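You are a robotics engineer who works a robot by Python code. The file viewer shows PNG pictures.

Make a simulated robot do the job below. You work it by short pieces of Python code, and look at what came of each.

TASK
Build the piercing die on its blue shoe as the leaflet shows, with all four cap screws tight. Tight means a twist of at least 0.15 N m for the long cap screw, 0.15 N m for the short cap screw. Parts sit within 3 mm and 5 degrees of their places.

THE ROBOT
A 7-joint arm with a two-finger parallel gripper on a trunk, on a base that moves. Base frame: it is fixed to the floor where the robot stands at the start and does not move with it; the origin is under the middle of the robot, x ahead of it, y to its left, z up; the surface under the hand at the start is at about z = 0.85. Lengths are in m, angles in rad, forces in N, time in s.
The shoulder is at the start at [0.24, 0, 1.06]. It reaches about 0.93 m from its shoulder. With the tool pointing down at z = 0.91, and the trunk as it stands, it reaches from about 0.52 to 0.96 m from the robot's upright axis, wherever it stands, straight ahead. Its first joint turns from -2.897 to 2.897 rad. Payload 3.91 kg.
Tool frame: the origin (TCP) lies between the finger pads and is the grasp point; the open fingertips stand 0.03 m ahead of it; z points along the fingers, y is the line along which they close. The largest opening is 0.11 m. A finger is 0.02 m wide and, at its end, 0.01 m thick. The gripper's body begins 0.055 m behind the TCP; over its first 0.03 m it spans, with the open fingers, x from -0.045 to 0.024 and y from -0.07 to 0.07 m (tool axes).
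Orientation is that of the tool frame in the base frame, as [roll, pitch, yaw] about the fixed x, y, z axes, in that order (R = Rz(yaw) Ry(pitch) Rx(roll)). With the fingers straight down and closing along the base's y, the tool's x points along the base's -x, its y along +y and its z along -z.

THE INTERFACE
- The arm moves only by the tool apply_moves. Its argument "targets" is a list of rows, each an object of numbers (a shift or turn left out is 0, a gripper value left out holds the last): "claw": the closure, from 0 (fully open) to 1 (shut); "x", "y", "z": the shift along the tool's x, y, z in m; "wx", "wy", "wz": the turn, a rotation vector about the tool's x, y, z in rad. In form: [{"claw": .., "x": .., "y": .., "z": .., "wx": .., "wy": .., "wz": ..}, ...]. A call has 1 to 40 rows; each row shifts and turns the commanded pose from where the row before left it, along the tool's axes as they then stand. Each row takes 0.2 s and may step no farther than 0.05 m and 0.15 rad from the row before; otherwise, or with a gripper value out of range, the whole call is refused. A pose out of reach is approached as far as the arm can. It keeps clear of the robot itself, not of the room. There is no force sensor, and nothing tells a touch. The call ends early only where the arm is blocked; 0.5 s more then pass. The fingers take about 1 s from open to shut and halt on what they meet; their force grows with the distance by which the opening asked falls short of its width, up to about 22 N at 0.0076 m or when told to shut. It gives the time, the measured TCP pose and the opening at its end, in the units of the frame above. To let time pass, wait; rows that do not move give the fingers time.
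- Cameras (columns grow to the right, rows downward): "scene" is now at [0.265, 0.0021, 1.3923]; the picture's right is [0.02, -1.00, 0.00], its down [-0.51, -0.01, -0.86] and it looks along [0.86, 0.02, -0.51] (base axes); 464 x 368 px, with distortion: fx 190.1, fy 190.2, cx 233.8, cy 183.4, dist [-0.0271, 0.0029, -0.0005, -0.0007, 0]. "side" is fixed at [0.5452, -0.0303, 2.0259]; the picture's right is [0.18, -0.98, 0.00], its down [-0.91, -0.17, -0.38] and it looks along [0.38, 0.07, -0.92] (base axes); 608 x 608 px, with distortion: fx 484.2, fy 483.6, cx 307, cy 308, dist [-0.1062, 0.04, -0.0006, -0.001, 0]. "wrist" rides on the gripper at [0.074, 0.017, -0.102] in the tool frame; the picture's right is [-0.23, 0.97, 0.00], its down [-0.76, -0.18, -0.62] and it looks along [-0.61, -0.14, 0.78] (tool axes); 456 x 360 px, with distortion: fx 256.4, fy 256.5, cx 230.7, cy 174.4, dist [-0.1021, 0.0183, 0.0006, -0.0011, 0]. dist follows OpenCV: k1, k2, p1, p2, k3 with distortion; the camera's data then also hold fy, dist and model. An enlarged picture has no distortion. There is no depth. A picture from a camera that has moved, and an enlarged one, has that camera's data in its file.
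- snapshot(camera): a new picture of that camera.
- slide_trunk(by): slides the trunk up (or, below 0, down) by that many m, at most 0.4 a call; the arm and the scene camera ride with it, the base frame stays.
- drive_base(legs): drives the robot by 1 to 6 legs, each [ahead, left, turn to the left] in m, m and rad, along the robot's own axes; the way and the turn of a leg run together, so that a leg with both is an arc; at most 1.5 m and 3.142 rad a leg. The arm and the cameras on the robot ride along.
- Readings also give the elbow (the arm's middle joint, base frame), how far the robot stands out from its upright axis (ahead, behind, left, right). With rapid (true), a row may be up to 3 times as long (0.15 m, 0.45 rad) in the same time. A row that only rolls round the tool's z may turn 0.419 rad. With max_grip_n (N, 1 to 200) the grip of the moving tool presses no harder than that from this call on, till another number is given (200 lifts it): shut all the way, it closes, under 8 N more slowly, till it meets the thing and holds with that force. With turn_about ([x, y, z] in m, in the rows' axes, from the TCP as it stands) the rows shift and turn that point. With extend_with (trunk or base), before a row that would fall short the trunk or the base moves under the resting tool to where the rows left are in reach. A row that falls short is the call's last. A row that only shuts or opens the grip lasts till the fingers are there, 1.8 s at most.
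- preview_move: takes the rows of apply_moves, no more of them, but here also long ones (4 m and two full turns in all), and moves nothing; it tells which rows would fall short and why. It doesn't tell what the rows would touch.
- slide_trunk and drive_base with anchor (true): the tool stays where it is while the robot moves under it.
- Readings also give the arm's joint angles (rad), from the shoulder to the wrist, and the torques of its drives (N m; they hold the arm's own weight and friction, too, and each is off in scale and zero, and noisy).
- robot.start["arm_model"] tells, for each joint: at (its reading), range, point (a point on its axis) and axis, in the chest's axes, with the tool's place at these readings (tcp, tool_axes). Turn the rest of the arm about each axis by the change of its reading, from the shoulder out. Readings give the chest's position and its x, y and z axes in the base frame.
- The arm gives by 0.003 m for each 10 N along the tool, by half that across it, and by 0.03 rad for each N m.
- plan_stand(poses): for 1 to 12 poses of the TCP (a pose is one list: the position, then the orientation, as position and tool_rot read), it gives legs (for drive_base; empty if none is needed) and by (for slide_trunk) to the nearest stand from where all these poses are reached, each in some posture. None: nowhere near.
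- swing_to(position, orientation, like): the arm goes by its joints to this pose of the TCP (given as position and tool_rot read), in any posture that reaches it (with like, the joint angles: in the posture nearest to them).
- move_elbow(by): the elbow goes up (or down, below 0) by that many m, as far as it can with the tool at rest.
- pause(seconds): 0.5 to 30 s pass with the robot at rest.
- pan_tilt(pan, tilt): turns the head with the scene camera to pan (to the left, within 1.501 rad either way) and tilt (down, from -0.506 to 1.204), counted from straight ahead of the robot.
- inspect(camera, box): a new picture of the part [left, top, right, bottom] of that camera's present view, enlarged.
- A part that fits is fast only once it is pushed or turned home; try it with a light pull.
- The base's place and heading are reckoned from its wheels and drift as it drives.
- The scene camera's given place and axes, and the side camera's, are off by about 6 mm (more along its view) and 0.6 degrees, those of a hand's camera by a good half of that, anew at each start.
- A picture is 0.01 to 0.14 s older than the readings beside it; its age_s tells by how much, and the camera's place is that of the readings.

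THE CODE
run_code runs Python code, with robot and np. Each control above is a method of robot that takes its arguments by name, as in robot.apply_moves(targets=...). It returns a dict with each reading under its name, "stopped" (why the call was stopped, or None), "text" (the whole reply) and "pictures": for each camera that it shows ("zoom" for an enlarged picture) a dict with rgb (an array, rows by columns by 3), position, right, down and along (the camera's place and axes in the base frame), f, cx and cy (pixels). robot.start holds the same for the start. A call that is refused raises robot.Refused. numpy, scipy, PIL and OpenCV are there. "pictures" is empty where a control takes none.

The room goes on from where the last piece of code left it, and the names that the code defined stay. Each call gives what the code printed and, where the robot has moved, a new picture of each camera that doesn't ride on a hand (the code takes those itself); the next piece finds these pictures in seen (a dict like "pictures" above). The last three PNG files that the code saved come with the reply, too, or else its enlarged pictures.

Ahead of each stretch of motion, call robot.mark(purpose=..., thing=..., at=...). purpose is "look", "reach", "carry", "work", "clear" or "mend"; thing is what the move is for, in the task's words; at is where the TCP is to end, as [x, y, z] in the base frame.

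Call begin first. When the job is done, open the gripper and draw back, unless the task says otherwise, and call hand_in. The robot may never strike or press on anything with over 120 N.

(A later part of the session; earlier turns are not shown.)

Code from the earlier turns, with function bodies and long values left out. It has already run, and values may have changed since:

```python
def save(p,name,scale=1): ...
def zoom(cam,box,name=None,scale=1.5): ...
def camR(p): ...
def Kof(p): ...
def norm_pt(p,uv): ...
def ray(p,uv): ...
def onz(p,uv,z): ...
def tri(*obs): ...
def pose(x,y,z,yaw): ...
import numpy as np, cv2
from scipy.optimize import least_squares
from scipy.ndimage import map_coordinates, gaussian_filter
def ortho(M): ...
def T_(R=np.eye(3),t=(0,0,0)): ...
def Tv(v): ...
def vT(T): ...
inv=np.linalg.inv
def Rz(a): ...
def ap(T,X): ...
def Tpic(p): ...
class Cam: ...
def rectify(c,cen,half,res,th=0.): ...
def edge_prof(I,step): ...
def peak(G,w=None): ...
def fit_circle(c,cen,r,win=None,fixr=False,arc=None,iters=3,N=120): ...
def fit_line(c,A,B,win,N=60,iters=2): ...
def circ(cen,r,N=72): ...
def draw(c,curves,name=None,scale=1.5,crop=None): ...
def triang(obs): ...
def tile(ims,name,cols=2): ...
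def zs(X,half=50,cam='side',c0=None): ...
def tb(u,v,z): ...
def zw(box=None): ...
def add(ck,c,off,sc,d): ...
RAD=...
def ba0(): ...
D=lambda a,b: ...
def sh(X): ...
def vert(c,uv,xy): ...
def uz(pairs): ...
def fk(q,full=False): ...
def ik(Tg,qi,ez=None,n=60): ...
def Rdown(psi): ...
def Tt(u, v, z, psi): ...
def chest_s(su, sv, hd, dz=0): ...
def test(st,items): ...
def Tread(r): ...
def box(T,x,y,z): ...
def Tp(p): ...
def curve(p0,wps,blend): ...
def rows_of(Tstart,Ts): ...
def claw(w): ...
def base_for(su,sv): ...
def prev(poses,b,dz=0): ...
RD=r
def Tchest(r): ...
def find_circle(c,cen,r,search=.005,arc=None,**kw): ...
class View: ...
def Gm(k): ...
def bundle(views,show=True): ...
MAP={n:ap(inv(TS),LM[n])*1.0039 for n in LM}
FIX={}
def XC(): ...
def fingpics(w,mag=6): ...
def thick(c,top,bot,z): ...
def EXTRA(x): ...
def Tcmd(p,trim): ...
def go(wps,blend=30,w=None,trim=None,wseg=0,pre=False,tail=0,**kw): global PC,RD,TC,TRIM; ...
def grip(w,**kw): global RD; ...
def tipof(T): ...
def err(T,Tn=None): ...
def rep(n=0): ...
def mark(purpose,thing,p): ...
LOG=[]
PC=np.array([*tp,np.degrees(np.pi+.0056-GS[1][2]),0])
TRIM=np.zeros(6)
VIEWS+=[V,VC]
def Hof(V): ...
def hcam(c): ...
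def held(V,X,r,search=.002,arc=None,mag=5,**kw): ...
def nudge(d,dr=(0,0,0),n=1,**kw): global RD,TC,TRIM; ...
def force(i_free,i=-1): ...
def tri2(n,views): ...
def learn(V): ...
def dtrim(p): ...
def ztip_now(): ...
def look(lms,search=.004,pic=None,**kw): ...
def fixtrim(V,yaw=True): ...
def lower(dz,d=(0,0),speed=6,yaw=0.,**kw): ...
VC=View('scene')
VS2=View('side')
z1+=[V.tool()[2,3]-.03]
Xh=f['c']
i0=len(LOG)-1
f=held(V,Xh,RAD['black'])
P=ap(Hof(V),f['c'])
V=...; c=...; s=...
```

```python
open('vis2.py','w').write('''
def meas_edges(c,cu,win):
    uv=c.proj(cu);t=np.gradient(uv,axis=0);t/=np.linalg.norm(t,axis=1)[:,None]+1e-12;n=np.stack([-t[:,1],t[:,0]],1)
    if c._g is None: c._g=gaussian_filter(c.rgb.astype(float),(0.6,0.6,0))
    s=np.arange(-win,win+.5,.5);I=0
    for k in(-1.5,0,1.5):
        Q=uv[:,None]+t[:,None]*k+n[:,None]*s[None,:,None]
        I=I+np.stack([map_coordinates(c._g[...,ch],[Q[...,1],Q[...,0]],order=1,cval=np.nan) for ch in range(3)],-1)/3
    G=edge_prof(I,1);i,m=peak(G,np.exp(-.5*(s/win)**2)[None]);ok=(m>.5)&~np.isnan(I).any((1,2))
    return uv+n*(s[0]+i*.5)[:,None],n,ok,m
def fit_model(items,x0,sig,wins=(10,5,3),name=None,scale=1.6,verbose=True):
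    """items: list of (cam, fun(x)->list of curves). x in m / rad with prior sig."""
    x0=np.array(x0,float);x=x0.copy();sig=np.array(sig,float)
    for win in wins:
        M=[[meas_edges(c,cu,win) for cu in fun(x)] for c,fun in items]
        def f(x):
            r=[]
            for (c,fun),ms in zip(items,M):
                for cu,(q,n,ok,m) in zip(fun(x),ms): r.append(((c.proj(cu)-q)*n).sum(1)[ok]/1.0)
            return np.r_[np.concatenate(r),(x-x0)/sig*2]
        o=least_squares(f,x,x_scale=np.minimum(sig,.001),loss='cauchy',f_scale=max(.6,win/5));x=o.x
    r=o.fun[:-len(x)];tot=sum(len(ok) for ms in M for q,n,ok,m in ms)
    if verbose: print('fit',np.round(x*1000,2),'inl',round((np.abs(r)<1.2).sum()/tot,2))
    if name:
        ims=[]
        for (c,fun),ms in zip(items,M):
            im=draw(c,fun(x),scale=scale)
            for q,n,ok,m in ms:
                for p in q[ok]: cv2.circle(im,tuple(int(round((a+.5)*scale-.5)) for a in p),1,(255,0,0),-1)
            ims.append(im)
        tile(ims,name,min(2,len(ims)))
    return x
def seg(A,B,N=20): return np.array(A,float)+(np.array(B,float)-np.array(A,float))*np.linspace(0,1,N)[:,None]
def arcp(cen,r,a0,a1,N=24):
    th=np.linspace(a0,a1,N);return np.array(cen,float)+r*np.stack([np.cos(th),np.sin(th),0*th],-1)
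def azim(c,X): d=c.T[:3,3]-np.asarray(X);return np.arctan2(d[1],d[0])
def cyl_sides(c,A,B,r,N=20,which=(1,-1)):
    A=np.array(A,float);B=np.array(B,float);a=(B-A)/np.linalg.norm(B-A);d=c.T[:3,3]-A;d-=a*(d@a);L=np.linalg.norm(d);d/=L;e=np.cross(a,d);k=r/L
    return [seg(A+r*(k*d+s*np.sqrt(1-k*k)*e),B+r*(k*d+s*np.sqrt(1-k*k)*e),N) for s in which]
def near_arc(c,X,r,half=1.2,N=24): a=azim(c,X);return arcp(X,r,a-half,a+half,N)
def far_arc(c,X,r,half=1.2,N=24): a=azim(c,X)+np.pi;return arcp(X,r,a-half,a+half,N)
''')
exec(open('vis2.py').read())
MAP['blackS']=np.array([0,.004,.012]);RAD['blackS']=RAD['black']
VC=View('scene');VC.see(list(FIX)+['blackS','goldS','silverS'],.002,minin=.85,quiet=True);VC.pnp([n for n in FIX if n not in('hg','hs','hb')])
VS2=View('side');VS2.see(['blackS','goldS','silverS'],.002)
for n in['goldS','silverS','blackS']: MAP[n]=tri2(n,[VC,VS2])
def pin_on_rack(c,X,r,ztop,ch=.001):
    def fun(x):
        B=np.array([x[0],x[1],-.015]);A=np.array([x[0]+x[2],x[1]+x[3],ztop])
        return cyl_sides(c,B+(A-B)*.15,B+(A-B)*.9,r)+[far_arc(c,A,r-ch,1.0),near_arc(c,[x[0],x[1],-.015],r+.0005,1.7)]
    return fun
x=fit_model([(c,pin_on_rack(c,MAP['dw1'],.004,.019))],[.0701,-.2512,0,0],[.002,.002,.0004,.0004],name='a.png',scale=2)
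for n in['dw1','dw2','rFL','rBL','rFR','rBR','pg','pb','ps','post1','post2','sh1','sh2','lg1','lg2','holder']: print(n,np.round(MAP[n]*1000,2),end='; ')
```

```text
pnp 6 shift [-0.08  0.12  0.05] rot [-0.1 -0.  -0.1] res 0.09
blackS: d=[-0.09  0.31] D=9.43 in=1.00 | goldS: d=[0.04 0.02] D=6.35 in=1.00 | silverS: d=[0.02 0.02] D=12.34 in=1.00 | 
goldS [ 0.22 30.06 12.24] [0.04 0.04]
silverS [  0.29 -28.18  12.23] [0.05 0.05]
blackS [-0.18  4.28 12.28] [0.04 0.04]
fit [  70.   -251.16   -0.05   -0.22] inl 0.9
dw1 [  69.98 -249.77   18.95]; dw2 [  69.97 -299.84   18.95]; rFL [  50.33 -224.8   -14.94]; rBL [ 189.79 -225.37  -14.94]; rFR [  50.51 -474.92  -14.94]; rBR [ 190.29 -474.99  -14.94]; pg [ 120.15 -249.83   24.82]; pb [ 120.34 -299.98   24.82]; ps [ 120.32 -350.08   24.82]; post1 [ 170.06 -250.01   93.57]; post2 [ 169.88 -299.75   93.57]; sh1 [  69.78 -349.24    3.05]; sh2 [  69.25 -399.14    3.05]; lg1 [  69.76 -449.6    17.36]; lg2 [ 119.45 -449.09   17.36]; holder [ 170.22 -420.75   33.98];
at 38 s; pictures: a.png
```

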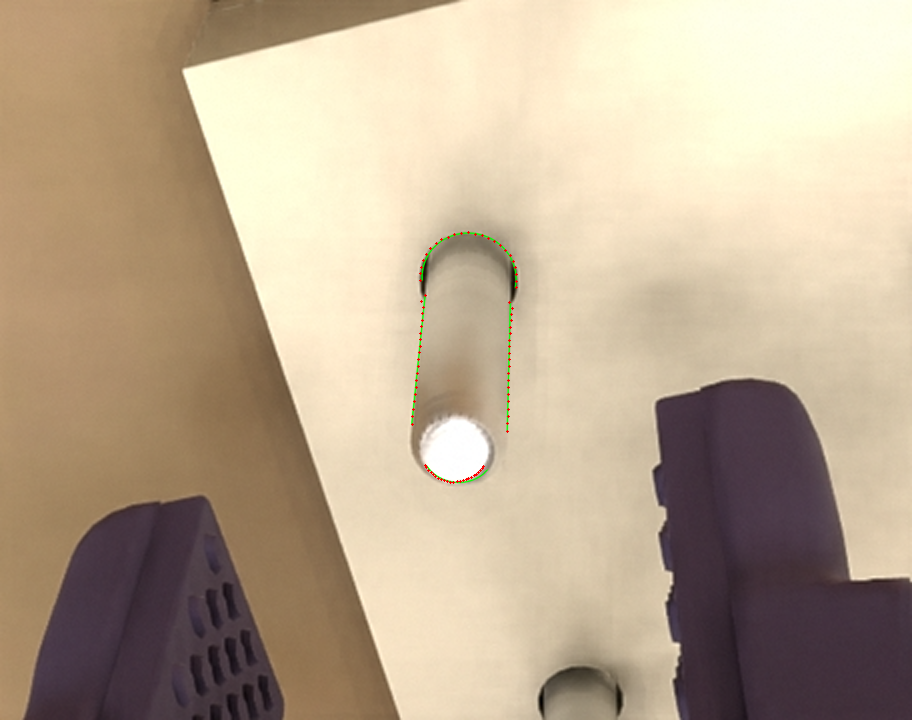

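```python
def shiftV(V,d): V.update(T_(np.eye(3),d)@V.T)
shiftV(V,[.07-x[0],-.25-x[1],0]);learn(V)
go([(70.4,-250,1,90,0,15)],trim=fixtrim(V),early=True)
V=look([]);z1=[V.tool()[2,3]-.03,ztip_now()]
c=V.zoom([.07,-.25,.002],3.5);x=fit_model([(c,pin_on_rack(c,MAP['dw1'],.004,.019))],[.07,-.25,0,0],[.002,.002,.0004,.0004],wins=(14,6,3),name='a.png',scale=2)
print('in hand frame',ap(inv(Hof(V)),[x[0],x[1],-.015])*1000,ap(inv(Hof(V)),[x[0]+x[2],x[1]+x[3],.019])*1000)
grip(0);z1+=[ztip_now()];print(np.array(z1)*1000);i0=len(LOG)-1
if abs(RD['gripper_width']-.007)<.003:
    mark('carry','dowel',(12,61,16,90,0))
    g=PC.copy();t=(12.4,61,42,90,0)
    go([(g[0],g[1],25,90,0,15),(g[0],g[1],62,90,0),(t[0],t[1],62,90,0),t+(20,)],blend=[1,25,15],trim=None)
    V=look(['pL','dL','sL','goldS'],pic='b.png')
    c=V.zoom(ap(Hof(V),[0,0,-.012]),3.2);VC=View('scene');VC.see(list(FIX),.002,minin=.85,quiet=True);VC.pnp([n for n in FIX if n not in('hg','hs','hb')]);c2=VC.zoom(ap(Hof(V),[0,0,-.02]),6)
    tile([cv2.resize(k.rgb,None,fx=1.6,fy=1.6,interpolation=cv2.INTER_CUBIC) for k in(c,c2)],'c.png')
```

```text
[3 rows t=39.1] PC [  70.4 -250.     1.    90.     0. ] read-cmd [ 3.1 -1.5  0.3  0.  -0.6  1.1] w 32.0 q [ 1.63  1.64 -1.48  1.61 -1.5   1.66 -1.74] tq [-0.3, 13.85, 7.99, -0.45, 0.06, -0.03, 0.13] elb [-277. -158.  204.] trunk 0.107 

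tip [  70.1  -252.21    0.99   90.28   -1.54   -0.65]
fit [  70.38 -250.6    -0.01   -0.11] inl 0.88
in hand frame [  1.6216  -0.31   -15.9913] [ 1.4914 -0.2433 18.0085]
[1 rows t=40.0] PC [  70.4 -250.     1.    90.     0. ] read-cmd [ 3.1 -1.5  0.3  0.  -0.6  1.1] w 6.7 q [ 1.63  1.64 -1.48  1.61 -1.5   1.66 -1.74] tq [0.04, 13.98, 8.17, -0.63, 0.1, 0.03, 0.08] elb [-277. -158.  204.] trunk 0.107 
[0.9928 1.6177 1.6177]
[15 rows t=43.5] PC [12.4 61.  42.  90.   0. ] read-cmd [ 1.   0.6  0.1  0.  -0.6  3.1] w 6.7 q [ 1.65  1.77 -1.28  2.47 -1.22  1.59 -0.87] tq [0.27, 8.92, 5.82, -2.04, 0.07, 0.0, 0.04] elb [-282. -149.  259.] trunk 0.107 
pL: d=[-0.01 -0.28] D=16.76 in=0.97 | dL: d=[-0.03 -0.37] D=8.84 in=0.68 | sL: d=[-0.04 -0.22] D=8.70 in=0.99 | goldS FAIL (np.float64(0.55), np.float64(7.1)) | 
pnp 3 shift [0.04 0.32 0.07] rot [-0.   0.3 -0.8] res 0.5
tip [11.53 61.01 41.53 90.31 -1.63  1.19]
pnp 5 shift [-0.13  0.14  0.14] rot [-0.1  0.1  0.1] res 0.08
at 43 s; pictures: scene, side, a.png, b.png, c.png
```

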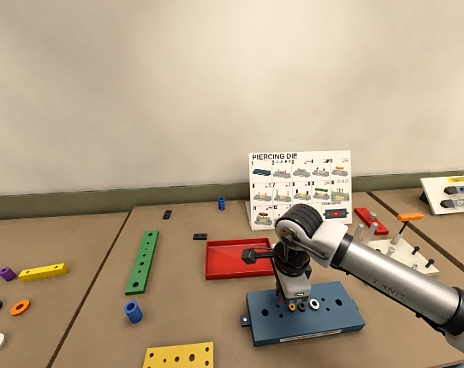

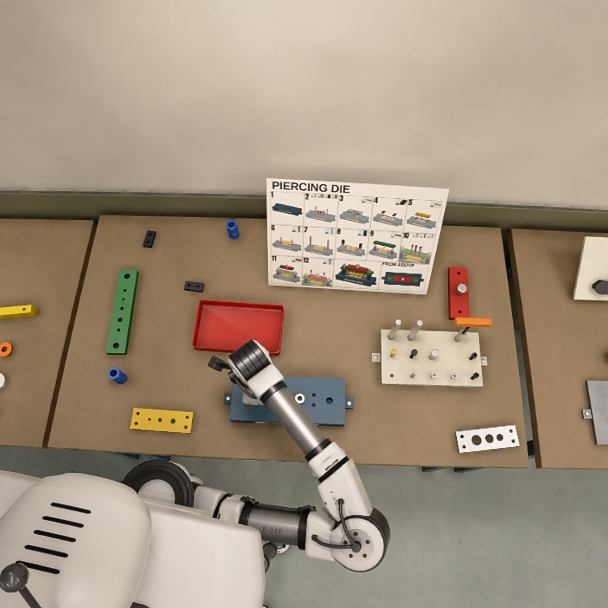

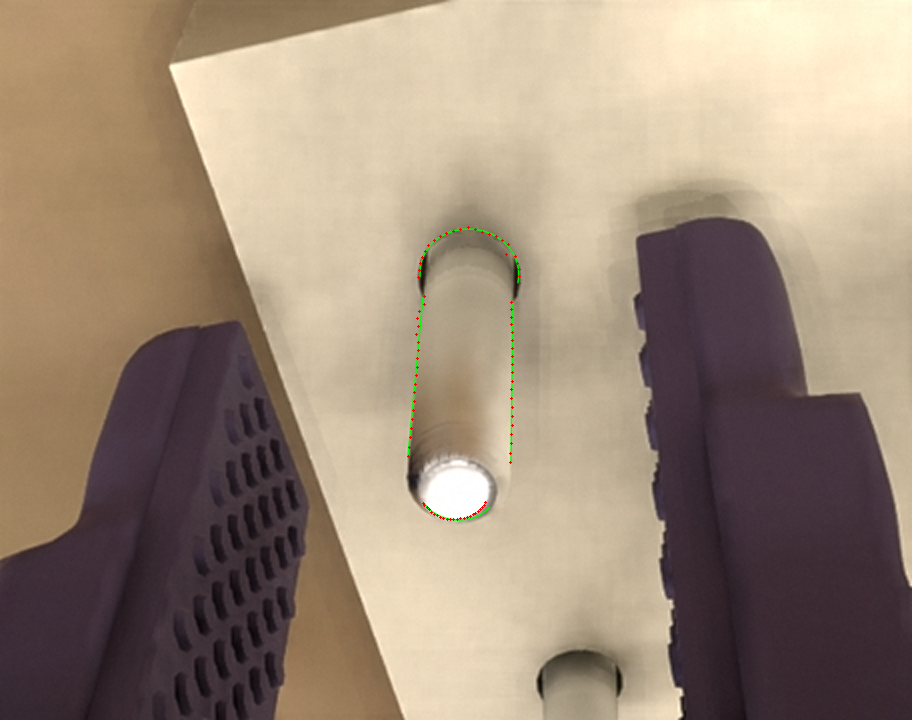

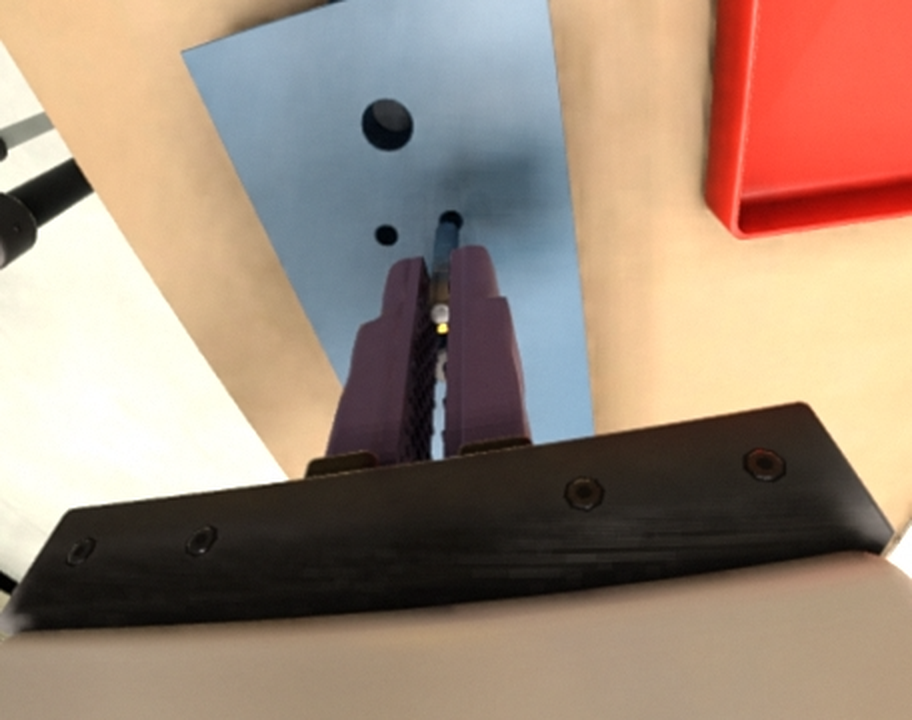

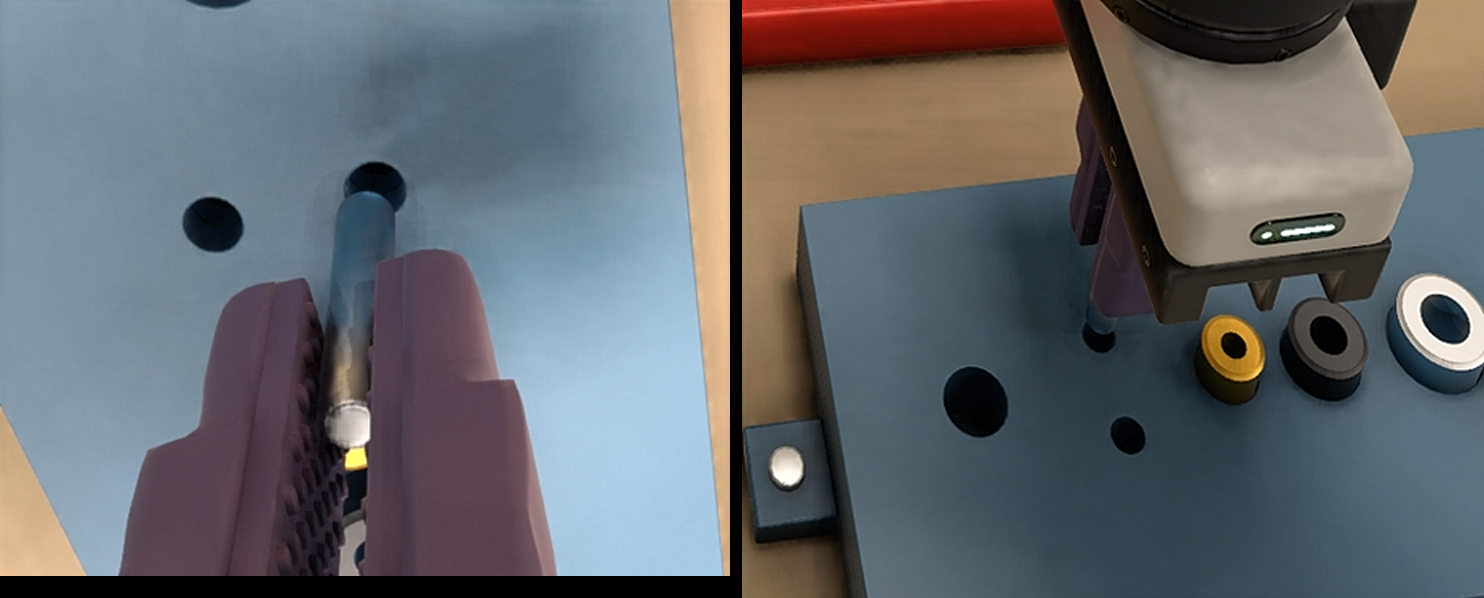

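```python
learn(V);H=Hof(V)
def pin_held(c,H,r,ztop,side_to=-.002,top=True,ch=.001,rtop=None,from_=.002):
    # x: tip x,y,z in hand frame, lean dx,dy at the top
    def fun(x):
        B=np.array(x[:3]);A=np.array([x[0]+x[3],x[1]+x[4],ztop]);at=lambda z:ap(H,B+(A-B)*(z-B[2])/(ztop-B[2]))
        cu=cyl_sides(c,at(B[2]+from_),at(min(side_to,B[2]+.06)),r,N=16)+[near_arc(c,at(B[2]+ch),r,1.3)]
        if top: cu+=[arcp(at(ztop),rtop or r-ch,0,6.1)]
        return cu
    return fun
x=fit_model([(c,pin_held(c,H,.004,.0176,-.012)),(c2,pin_held(c2,H,.004,.0176,-.025,False))],[.0015,.0004,-.033,0,0],[.0005,.0005,.003,.0004,.0002],wins=(8,4,2.5),name='a.png',scale=1.7)
print(ap(H,x[:3])*1000)
```

```text
fit [  0.96   0.27 -31.84   0.07   0.12] inl 0.84
[11.1948 62.0137  9.6926]
at 43 s; pictures: a.png
```

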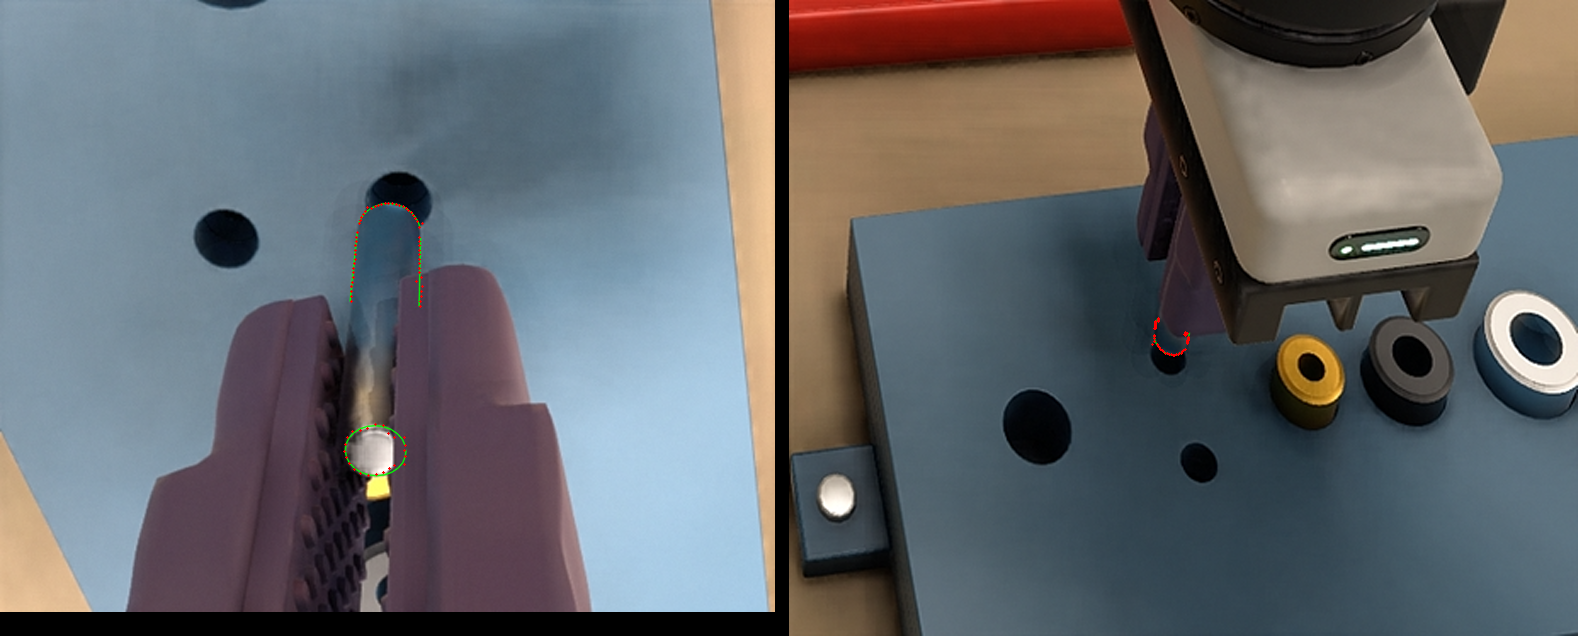

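```python
xd=x.copy();P=ap(H,x[:3]);i0=len(LOG)-1
mark('work','dowel',(12,61,17,90,0))
lower(P[2]*1000+5,(MAP['dL']-P)[:2],speed=6);F=force(i0);print(F)
V=look(['pL','sL']);print('tip of dowel',ap(Hof(V),xd[:3])*1000)
if F[2]<5:
    lower(12.5,speed=6);F=force(i0);print(F)
    V=look(['pL','sL'],pic='a.png');print('tip of dowel',ap(Hof(V),xd[:3])*1000)
    f=held(V,[.001,.0004,.0176],.003)
```

```text
[3 rows t=44.5] PC [12.4  61.   27.31 90.    0.  ] read-cmd [ 1.7  0.5 -0.   2.  -0.6  1.1] w 6.7 q [ 1.65  1.75 -1.32  2.48 -1.26  1.57 -0.87] tq [-0.25, 9.54, 5.56, -1.84, -0.11, 0.12, 0.13] elb [-280. -151.  250.] trunk 0.107 
[-0.07 -0.07  1.12  0.19 -0.    0.07]
pL: d=[-0.34  1.01] D=16.82 in=0.94 | sL: d=[-0.39  0.91] D=8.76 in=0.93 | 
pnp 2 shift [ 0.23 -1.09 -0.43] rot [-0.1  0.2 -0.1] res 0.07
tip [12.37 59.75 27.25 90.31 -2.06  2.31]
tip of dowel [12.0278 60.7872 -4.5891]
[3 rows t=45.3] PC [12.4  61.   14.81 90.    0.  ] read-cmd [ 1.6  0.4  2.1  3.  -3.6  4.1] w 6.7 q [ 1.65  1.74 -1.36  2.49 -1.3   1.56 -0.87] tq [0.71, 8.47, 3.14, -1.41, -0.52, 0.3, 0.02] elb [-280. -152.  244.] trunk 0.107 
[-0.27  2.08 10.7   0.11  0.07 -0.03]
pL: d=[-0.59 -1.3 ] D=16.71 in=0.96 | sL: d=[-0.5  -1.18] D=8.71 in=0.97 | 
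pnp 2 shift [0.71 1.39 0.5 ] rot [ 0.  -0.3  0.5] res 0.2
tip [12.45 59.68 17.14 90.31 -0.93  5.31]
tip of dowel [ 12.1363  60.8152 -14.6944]
held [ 0.92  0.96 17.6 ] D 5.68 in 0.47
at 45 s; pictures: scene, side, a.png
```

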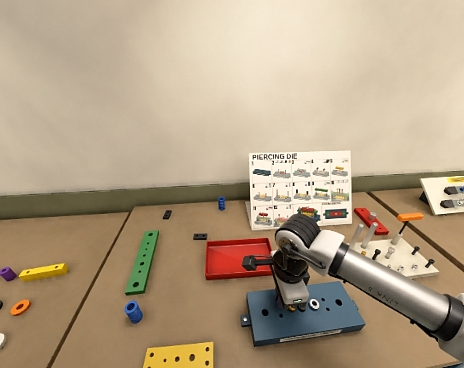

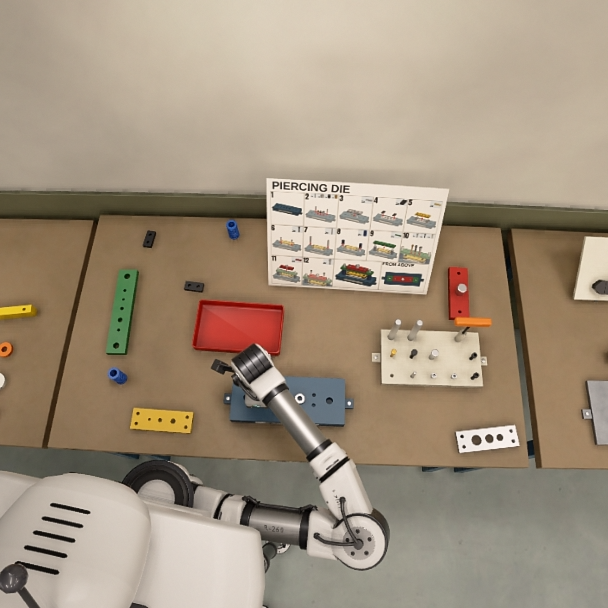

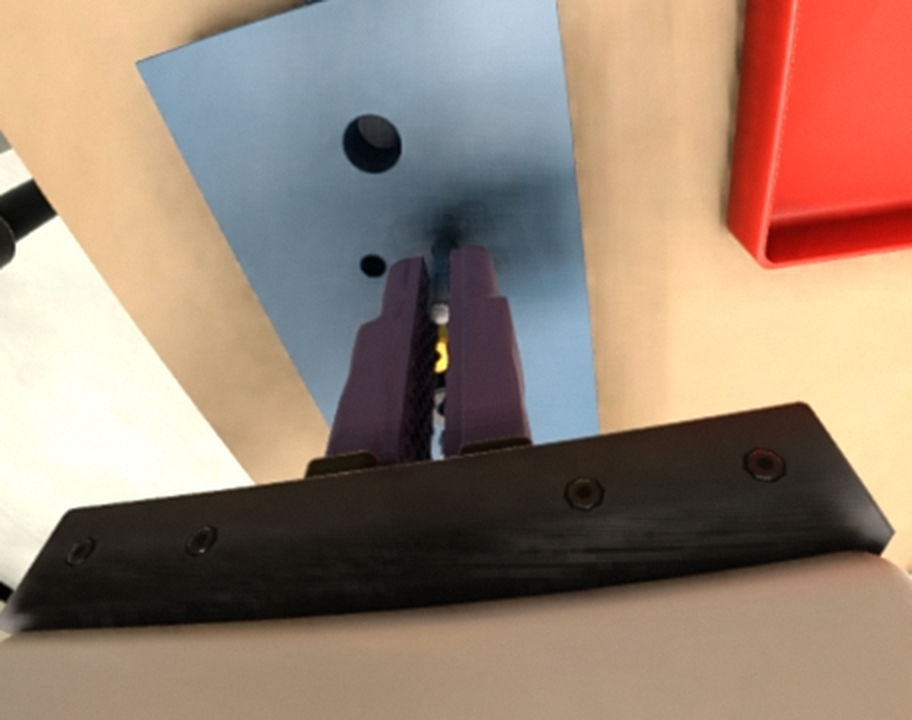

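```python
Vg=VIEWS[-1];ims=[]
for n,zs_ in(('dL',(-.008,-.015)),('sL',(-.008,-.015)),('pL',(-.008,-.015,-.025))):
    k=Vg.best(MAP[n],RAD[n]);a=azim(k,MAP[n])+np.pi
    zz=np.arange(-.002,-.036,-.0005);I=np.array([k.samp(arcp(MAP[n]+[0,0,z],RAD[n],a-.3,a+.3)).mean(0) for z in zz]);g=np.linalg.norm(np.gradient(I,axis=0),axis=1);print(n,[(round(zz[i]*1000,1),round(g[i],1)) for i in np.argsort(-g)[:4]])
    ims.append(draw(k,[arcp(MAP[n]+[0,0,z],RAD[n],a-.3,a+.3) for z in zs_],scale=1.2))
tile(ims,'a.png',3)
```

```text
dL [(np.float64(-15.0), np.float64(32.0)), (np.float64(-15.5), np.float64(23.9)), (np.float64(-29.0), np.float64(23.4)), (np.float64(-29.5), np.float64(22.6))]
sL [(np.float64(-23.0), np.float64(51.1)), (np.float64(-22.5), np.float64(43.1)), (np.float64(-23.5), np.float64(33.6)), (np.float64(-22.0), np.float64(20.5))]
pL [(np.float64(-7.0), np.float64(0.3)), (np.float64(-7.5), np.float64(0.3)), (np.float64(-23.5), np.float64(0.3)), (np.float64(-15.5), np.float64(0.3))]
at 45 s; pictures: a.png
```

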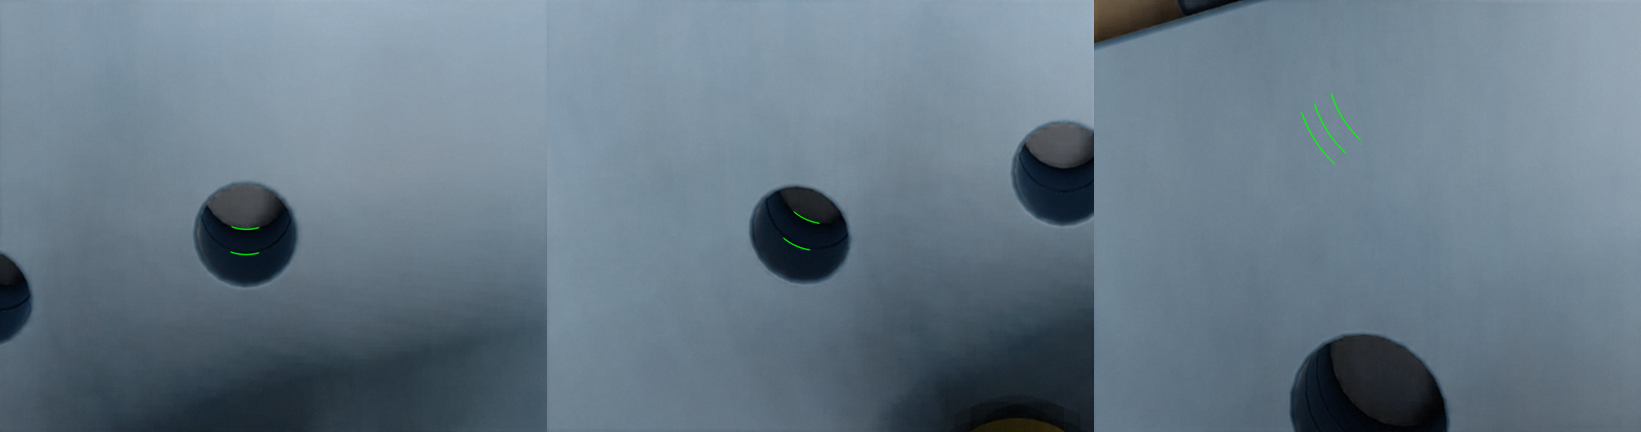

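```python
mark('clear','dowel',(12,61,58,90,0));grip(32)
t=(70.4,-300,38,90,0)
mark('reach','second dowel',(70.4,-300,1,90,0))
go([(PC[0],PC[1],62,90,0),(t[0],t[1],60,90,0),t+(30,)],blend=[20,20],trim=dtrim(t))
def rack_look(u,v,r,ztop,pic='a.png',mag=3.5):
    V=look([]);c=V.zoom([u,v,(ztop-.015)/2],mag)
    x=fit_model([(c,pin_on_rack(c,None,r,ztop))],[u,v,0,0],[.002,.002,.0004,.0004],wins=(16,8,3),name=pic,scale=2)
    shiftV(V,[u-x[0],v-x[1],0]);print('tip',np.round(tipof(V.tool()),2));return V,x
V,x=rack_look(.07,-.3,.004,.019)
VC=View('scene');c=VC.zoom([0,.03,.02],5);save(c.rgb,'b.png',2)
```

```text
[1 rows t=46.1] PC [12.4  61.   14.81 90.    0.  ] read-cmd [ 0.7 -1.3 -1.3  5.  -3.6  4.1] w 31.5 q [ 1.65  1.74 -1.36  2.49 -1.3   1.56 -0.86] tq [0.04, 9.48, 6.02, -1.54, 0.02, -0.02, 0.12] elb [-281. -153.  243.] trunk 0.107 
[14 rows t=49.4] PC [  70.4 -300.    38.    90.     0. ] read-cmd [ 3.9  0.3  0.6  1.  -1.6  4.3] w 31.5 q [ 1.57  1.68 -1.44  1.39 -1.48  1.71 -1.89] tq [0.26, 15.21, 7.91, -0.54, 0.04, -0.11, 0.14] elb [-254. -161.  220.] trunk 0.107 

tip [  71.34 -299.96   36.89   90.42   -2.27    0.88]
fit [  70.6  -299.     -0.01    0.1 ] inl 0.91
tip [  70.74 -300.96   36.89   90.42   -2.27    0.88]
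at 49 s; pictures: scene, side, a.png, b.png
```

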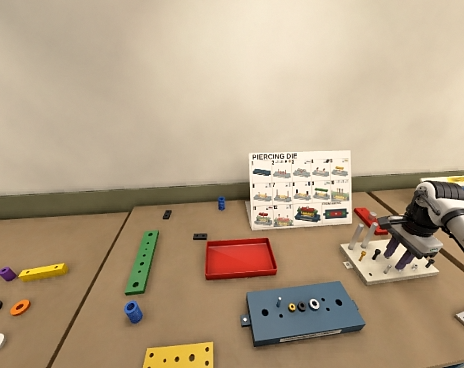

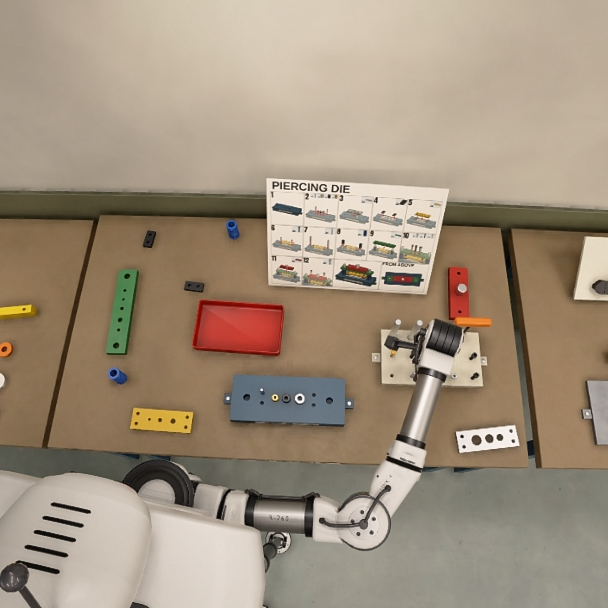

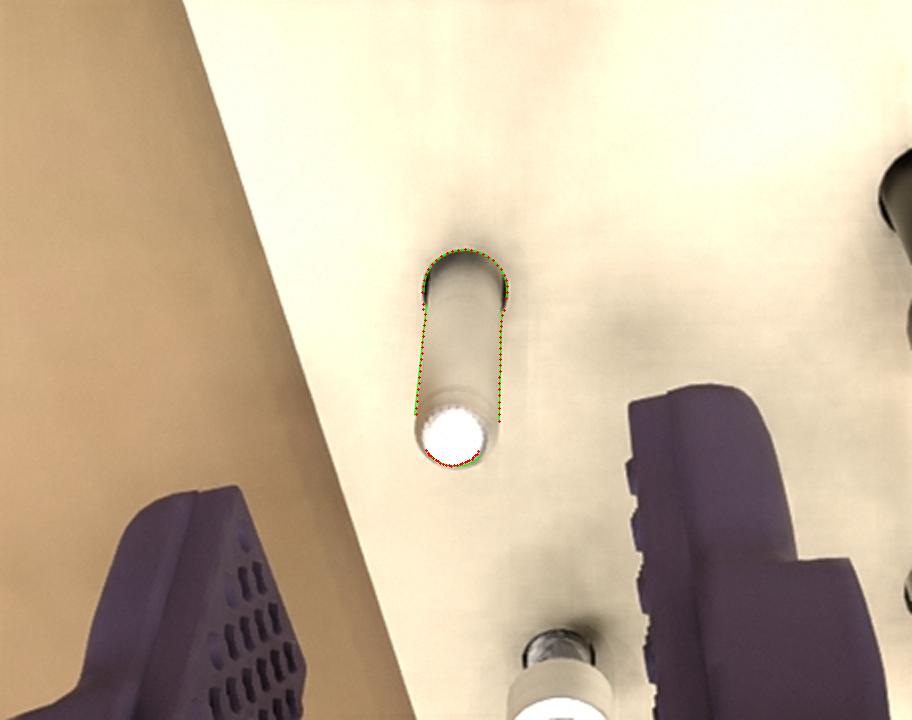

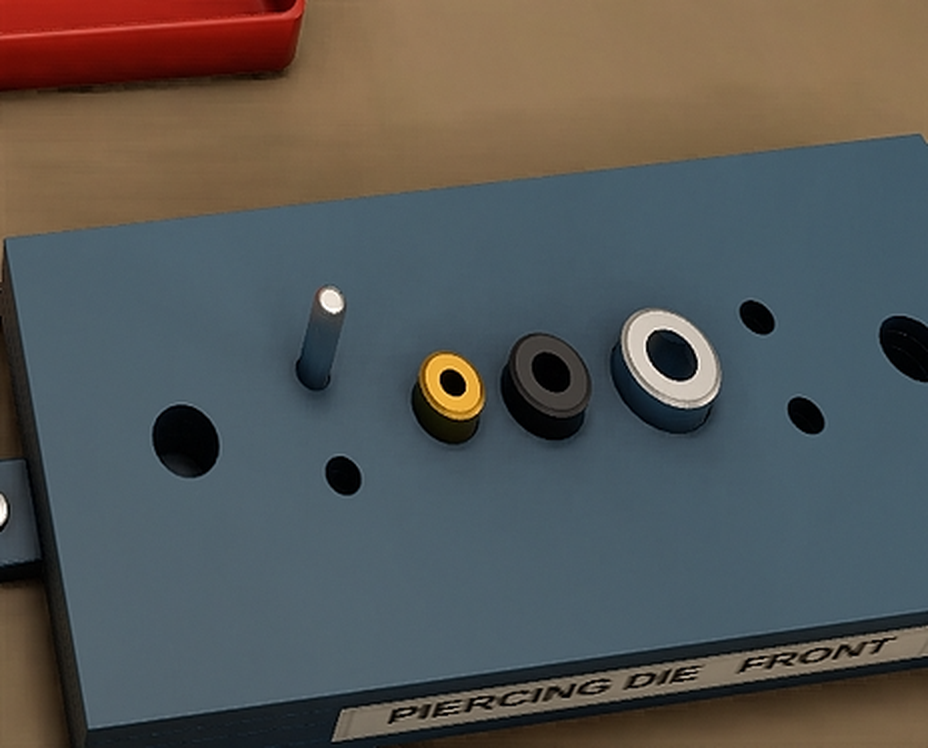

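```python
learn(V)
go([(70.4,-300,1,90,0,15)],trim=fixtrim(V,yaw=False),early=True)
V,x=rack_look(.07,-.3,.004,.019,pic=None);z1=[V.tool()[2,3]-.03,ztip_now()]
Xh=ap(inv(Hof(V)),[.07,-.3,.019]);print(Xh*1000)
grip(0);z1+=[ztip_now()];print(np.array(z1)*1000);zt=.019-np.mean(z1)
def headV(names=None):
    VC=View('scene');VC.see(names or ['pL','dL','sL','dR','sR','pR'],.002,minin=.85,quiet=True);VC.pnp();return VC
if abs(RD['gripper_width']-.007)<.003:
    mark('carry','second dowel',(12,-61,16,90,0))
    g=PC.copy();t=(12.3,-61-Xh[0]*1000,40,90,0)
    go([(g[0],g[1],25,90,0,15),(g[0],g[1],66,90,0),(t[0],t[1],62,90,0),t+(20,)],blend=[1,22,15],trim=None)
    V=look(['blackS','silverS','sR','dR'],pic='b.png',minin=.75);H=Hof(V)
    c=V.zoom(ap(H,[0,0,-.012]),3.2);VC=headV(['pL','sL','sR','goldS','blackS']);c2=VC.zoom(ap(H,[0,0,-.02]),6)
    x=fit_model([(c,pin_held(c,H,.004,zt,-.012)),(c2,pin_held(c2,H,.004,zt,-.025,False))],[Xh[0],.0003,zt-.0495,0,0],[.0005,.0005,.001,.0004,.0002],wins=(8,4,2.5),name='a.png',scale=1.7)
    print(ap(H,x[:3])*1000)
```

```text
[3 rows t=50.5] PC [  70.4 -300.     1.    90.     0. ] read-cmd [ 2.5 -1.7 -1.3  0.  -0.6  2.3] w 31.5 q [ 1.58  1.63 -1.48  1.42 -1.52  1.66 -1.88] tq [0.37, 14.78, 7.76, -0.3, 0.0, -0.05, 0.11] elb [-262. -160.  201.] trunk 0.107 

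tip [  70.7  -300.94    0.79   90.3    -1.96   -0.57]
fit [  70.4  -300.72    0.03    0.19] inl 0.91
tip [  70.29 -300.23    0.79   90.3    -1.96   -0.57]
[ 0.2169  0.3288 18.2058]
[1 rows t=51.2] PC [  70.4 -300.     1.    90.     0. ] read-cmd [ 2.4 -1.8 -1.4  0.  -0.6  2.3] w 6.5 q [ 1.58  1.63 -1.48  1.42 -1.52  1.66 -1.88] tq [0.03, 15.08, 7.9, -0.55, 0.08, 0.03, 0.07] elb [-262. -160.  201.] trunk 0.107 
[0.7937 1.2177 1.1177]
[13 rows t=54.3] PC [ 12.3  -61.22  40.    90.     0.  ] read-cmd [ 3.  -0.7  0.3  0.  -0.6  2.3] w 6.5 q [ 1.82  1.76 -1.36  2.24 -1.29  1.62 -1.27] tq [0.22, 9.95, 6.7, -1.73, -0.02, -0.09, 0.07] elb [-341. -140.  250.] trunk 0.107 
blackS: d=[-0.61 -1.17] D=9.50 in=1.00 | silverS: d=[-0.63 -1.12] D=12.39 in=1.00 | sR: d=[-0.68 -1.08] D=8.71 in=1.00 | dR FAIL (np.float64(0.67), np.float64(8.8)) | 
pnp 3 shift [0.59 1.17 0.24] rot [ 0.3  0.8 -0.5] res 0.19
tip [ 12.26 -60.63  40.99  90.41  -1.37  -0.26]
pnp 5 shift [0.03 0.05 0.02] rot [-0.1  0.1  0.2] res 0.23
fit [ -0.17   0.3  -31.59   0.    -0.02] inl 0.87
[ 11.927 -60.808   9.401]
at 54 s; pictures: scene, side, b.png, a.png
```

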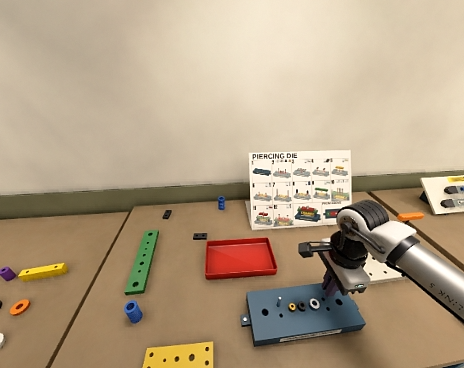

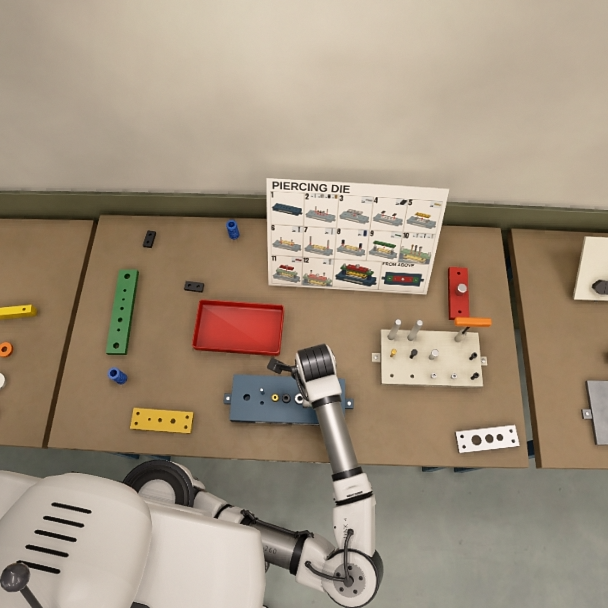

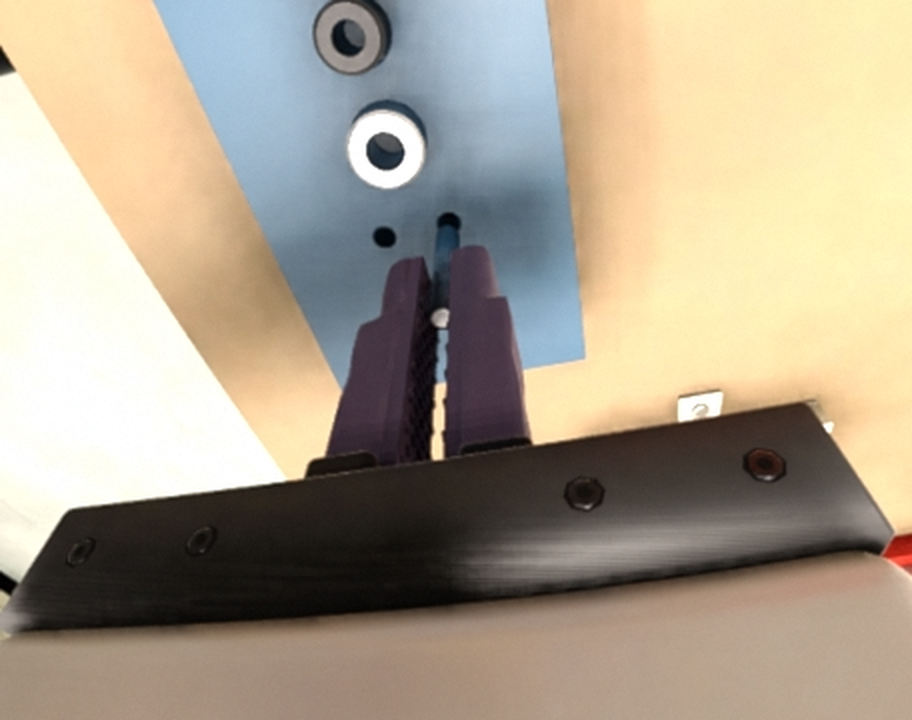

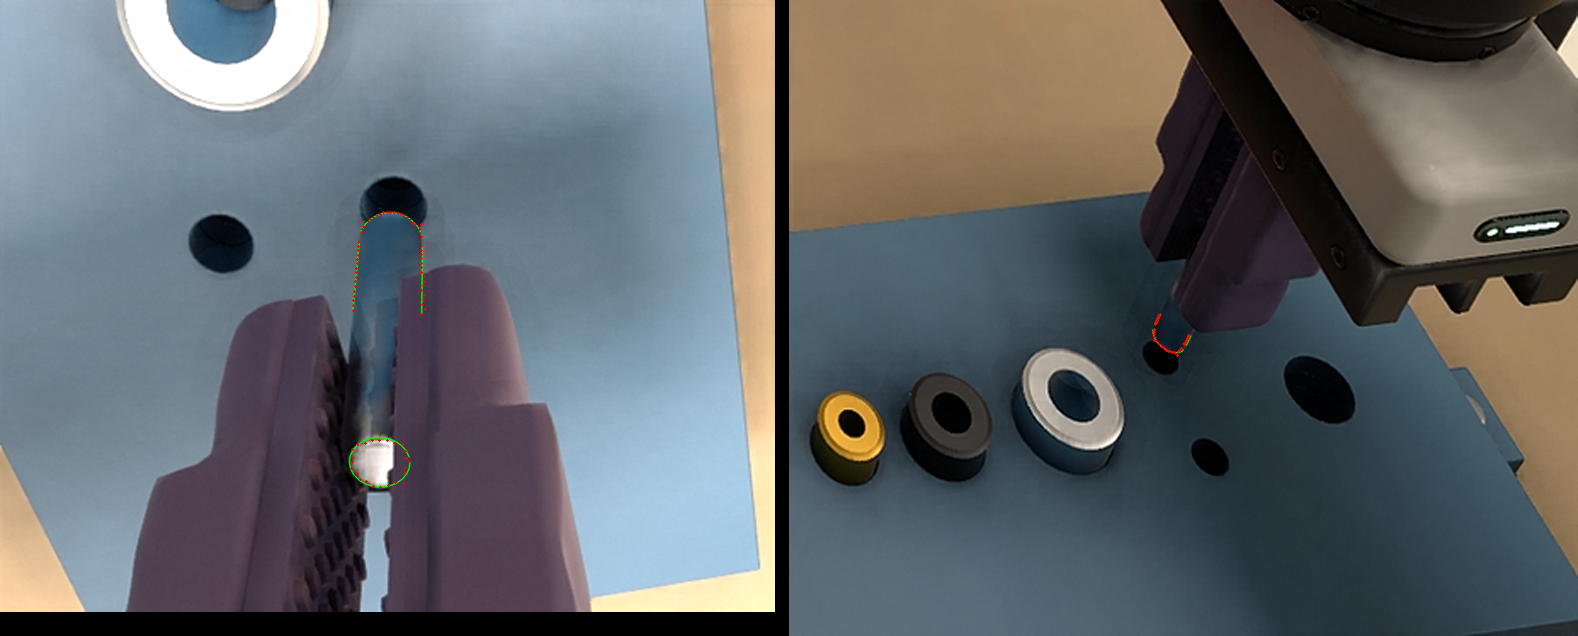

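```python
learn(V);xd=x.copy();P=ap(H,x[:3]);i0=len(LOG)-1
mark('work','second dowel',(12,-61,17,90,0))
lower(P[2]*1000+15+2,(MAP['dR']-P)[:2],speed=6);F=force(i0);print(F)
V=look(['blackS','silverS','sR'],minin=.75);P=ap(Hof(V),xd[:3]);print('tip of dowel',P*1000)
dc=np.mean([MAP[n] for n in('d1','d2','d3','d4')],0)*1000;dd=MAP['d3']+MAP['d4']-MAP['d1']-MAP['d2'];dpsi=np.degrees(np.arctan2(dd[1],dd[0]));print(dc,dpsi)
if P[2]<-.0135:
    mark('clear','second dowel',(12,-61,58,90,0));grip(32)
    t=(dc[0],dc[1],0,dpsi,0)
    wp=[(PC[0],PC[1],65,90,0),(t[0],t[1],55,dpsi,0),t+(30,)]
    pv=go(wp,blend=[20,40],pre=True);print(pv)
    if 'every' in pv[1]:
        mark('reach','die plate',(dc[0],dc[1],-33.5,dpsi,0))
        go(wp,blend=[20,40],trim=dtrim(t),w=74,wseg=1)
        V=look(['d1','d2','d3','d4','ds','db','dg'],pic='a.png',search=.006)
```

```text
[5 rows t=55.6] PC [ 12.3  -61.22  13.6   90.     0.  ] read-cmd [ 2.5 -0.2  1.6 -1.  -2.6  2.3] w 6.5 q [ 1.82  1.73 -1.41  2.26 -1.35  1.59 -1.26] tq [0.02, 9.15, 4.58, -1.22, -0.08, 0.0, 0.04] elb [-343. -141.  238.] trunk 0.107 
[ 0.07  0.15  6.36  0.04 -0.04 -0.03]
blackS: d=[-0.79  0.29] D=9.59 in=1.00 | silverS: d=[-0.79  0.04] D=12.54 in=1.00 | sR: d=[-0.9 -0.2] D=8.82 in=0.91 | 
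pnp 3 shift [ 0.48 -0.4  -1.03] rot [ 0.4  0.4 -0.1] res 0.19
tip [ 12.2  -60.69  17.22  90.4    0.37  -0.54]
tip of dowel [ 11.914  -60.8776 -14.3753]
[ -75.4643 -478.9864  -23.3346] -82.55734526217947
[1 rows t=56.6] PC [ 12.3  -61.22  13.6   90.     0.  ] read-cmd [ 3.1  1.2 -1.2  0.  -2.6  2.3] w 31.9 q [ 1.82  1.73 -1.42  2.26 -1.35  1.58 -1.26] tq [0.09, 10.31, 6.92, -1.39, 0.09, -0.02, 0.08] elb [-337. -142.  240.] trunk 0.107 
(28, 'every row is in reach')
[28 rows t=62.7] PC [ -75.46 -478.99    0.    -82.56    0.  ] read-cmd [ 1.2 -2.1 -1.2  1.9  0.8  3.2] w 74.4 q [ 1.52  1.73 -1.77  0.66 -1.32  1.58  0.42] tq [-0.48, 18.31, 4.32, -1.6, -0.01, -0.09, 0.03] elb [-236. -155.  224.] trunk 0.107 
d1: d=[0.95 0.32] D=8.98 in=0.97 | d2: d=[0.97 0.27] D=8.96 in=0.99 | d3: d=[1.07 0.43] D=8.85 in=0.82 | d4: d=[0.9 0.5] D=9.09 in=0.98 | ds: d=[0.99 0.37] D=24.85 in=0.97 | db: d=[0.94 0.37] D=20.88 in=0.98 | dg: d=[0.88 0.49] D=16.98 in=0.80 | 
pnp 7 shift [-0.84 -0.62  0.09] rot [-0.8  0.8  0.2] res 1.01
tip [ -77.03 -481.95   -1.3   -82.48    2.33    3.68]
at 63 s; pictures: scene, side, a.png
```

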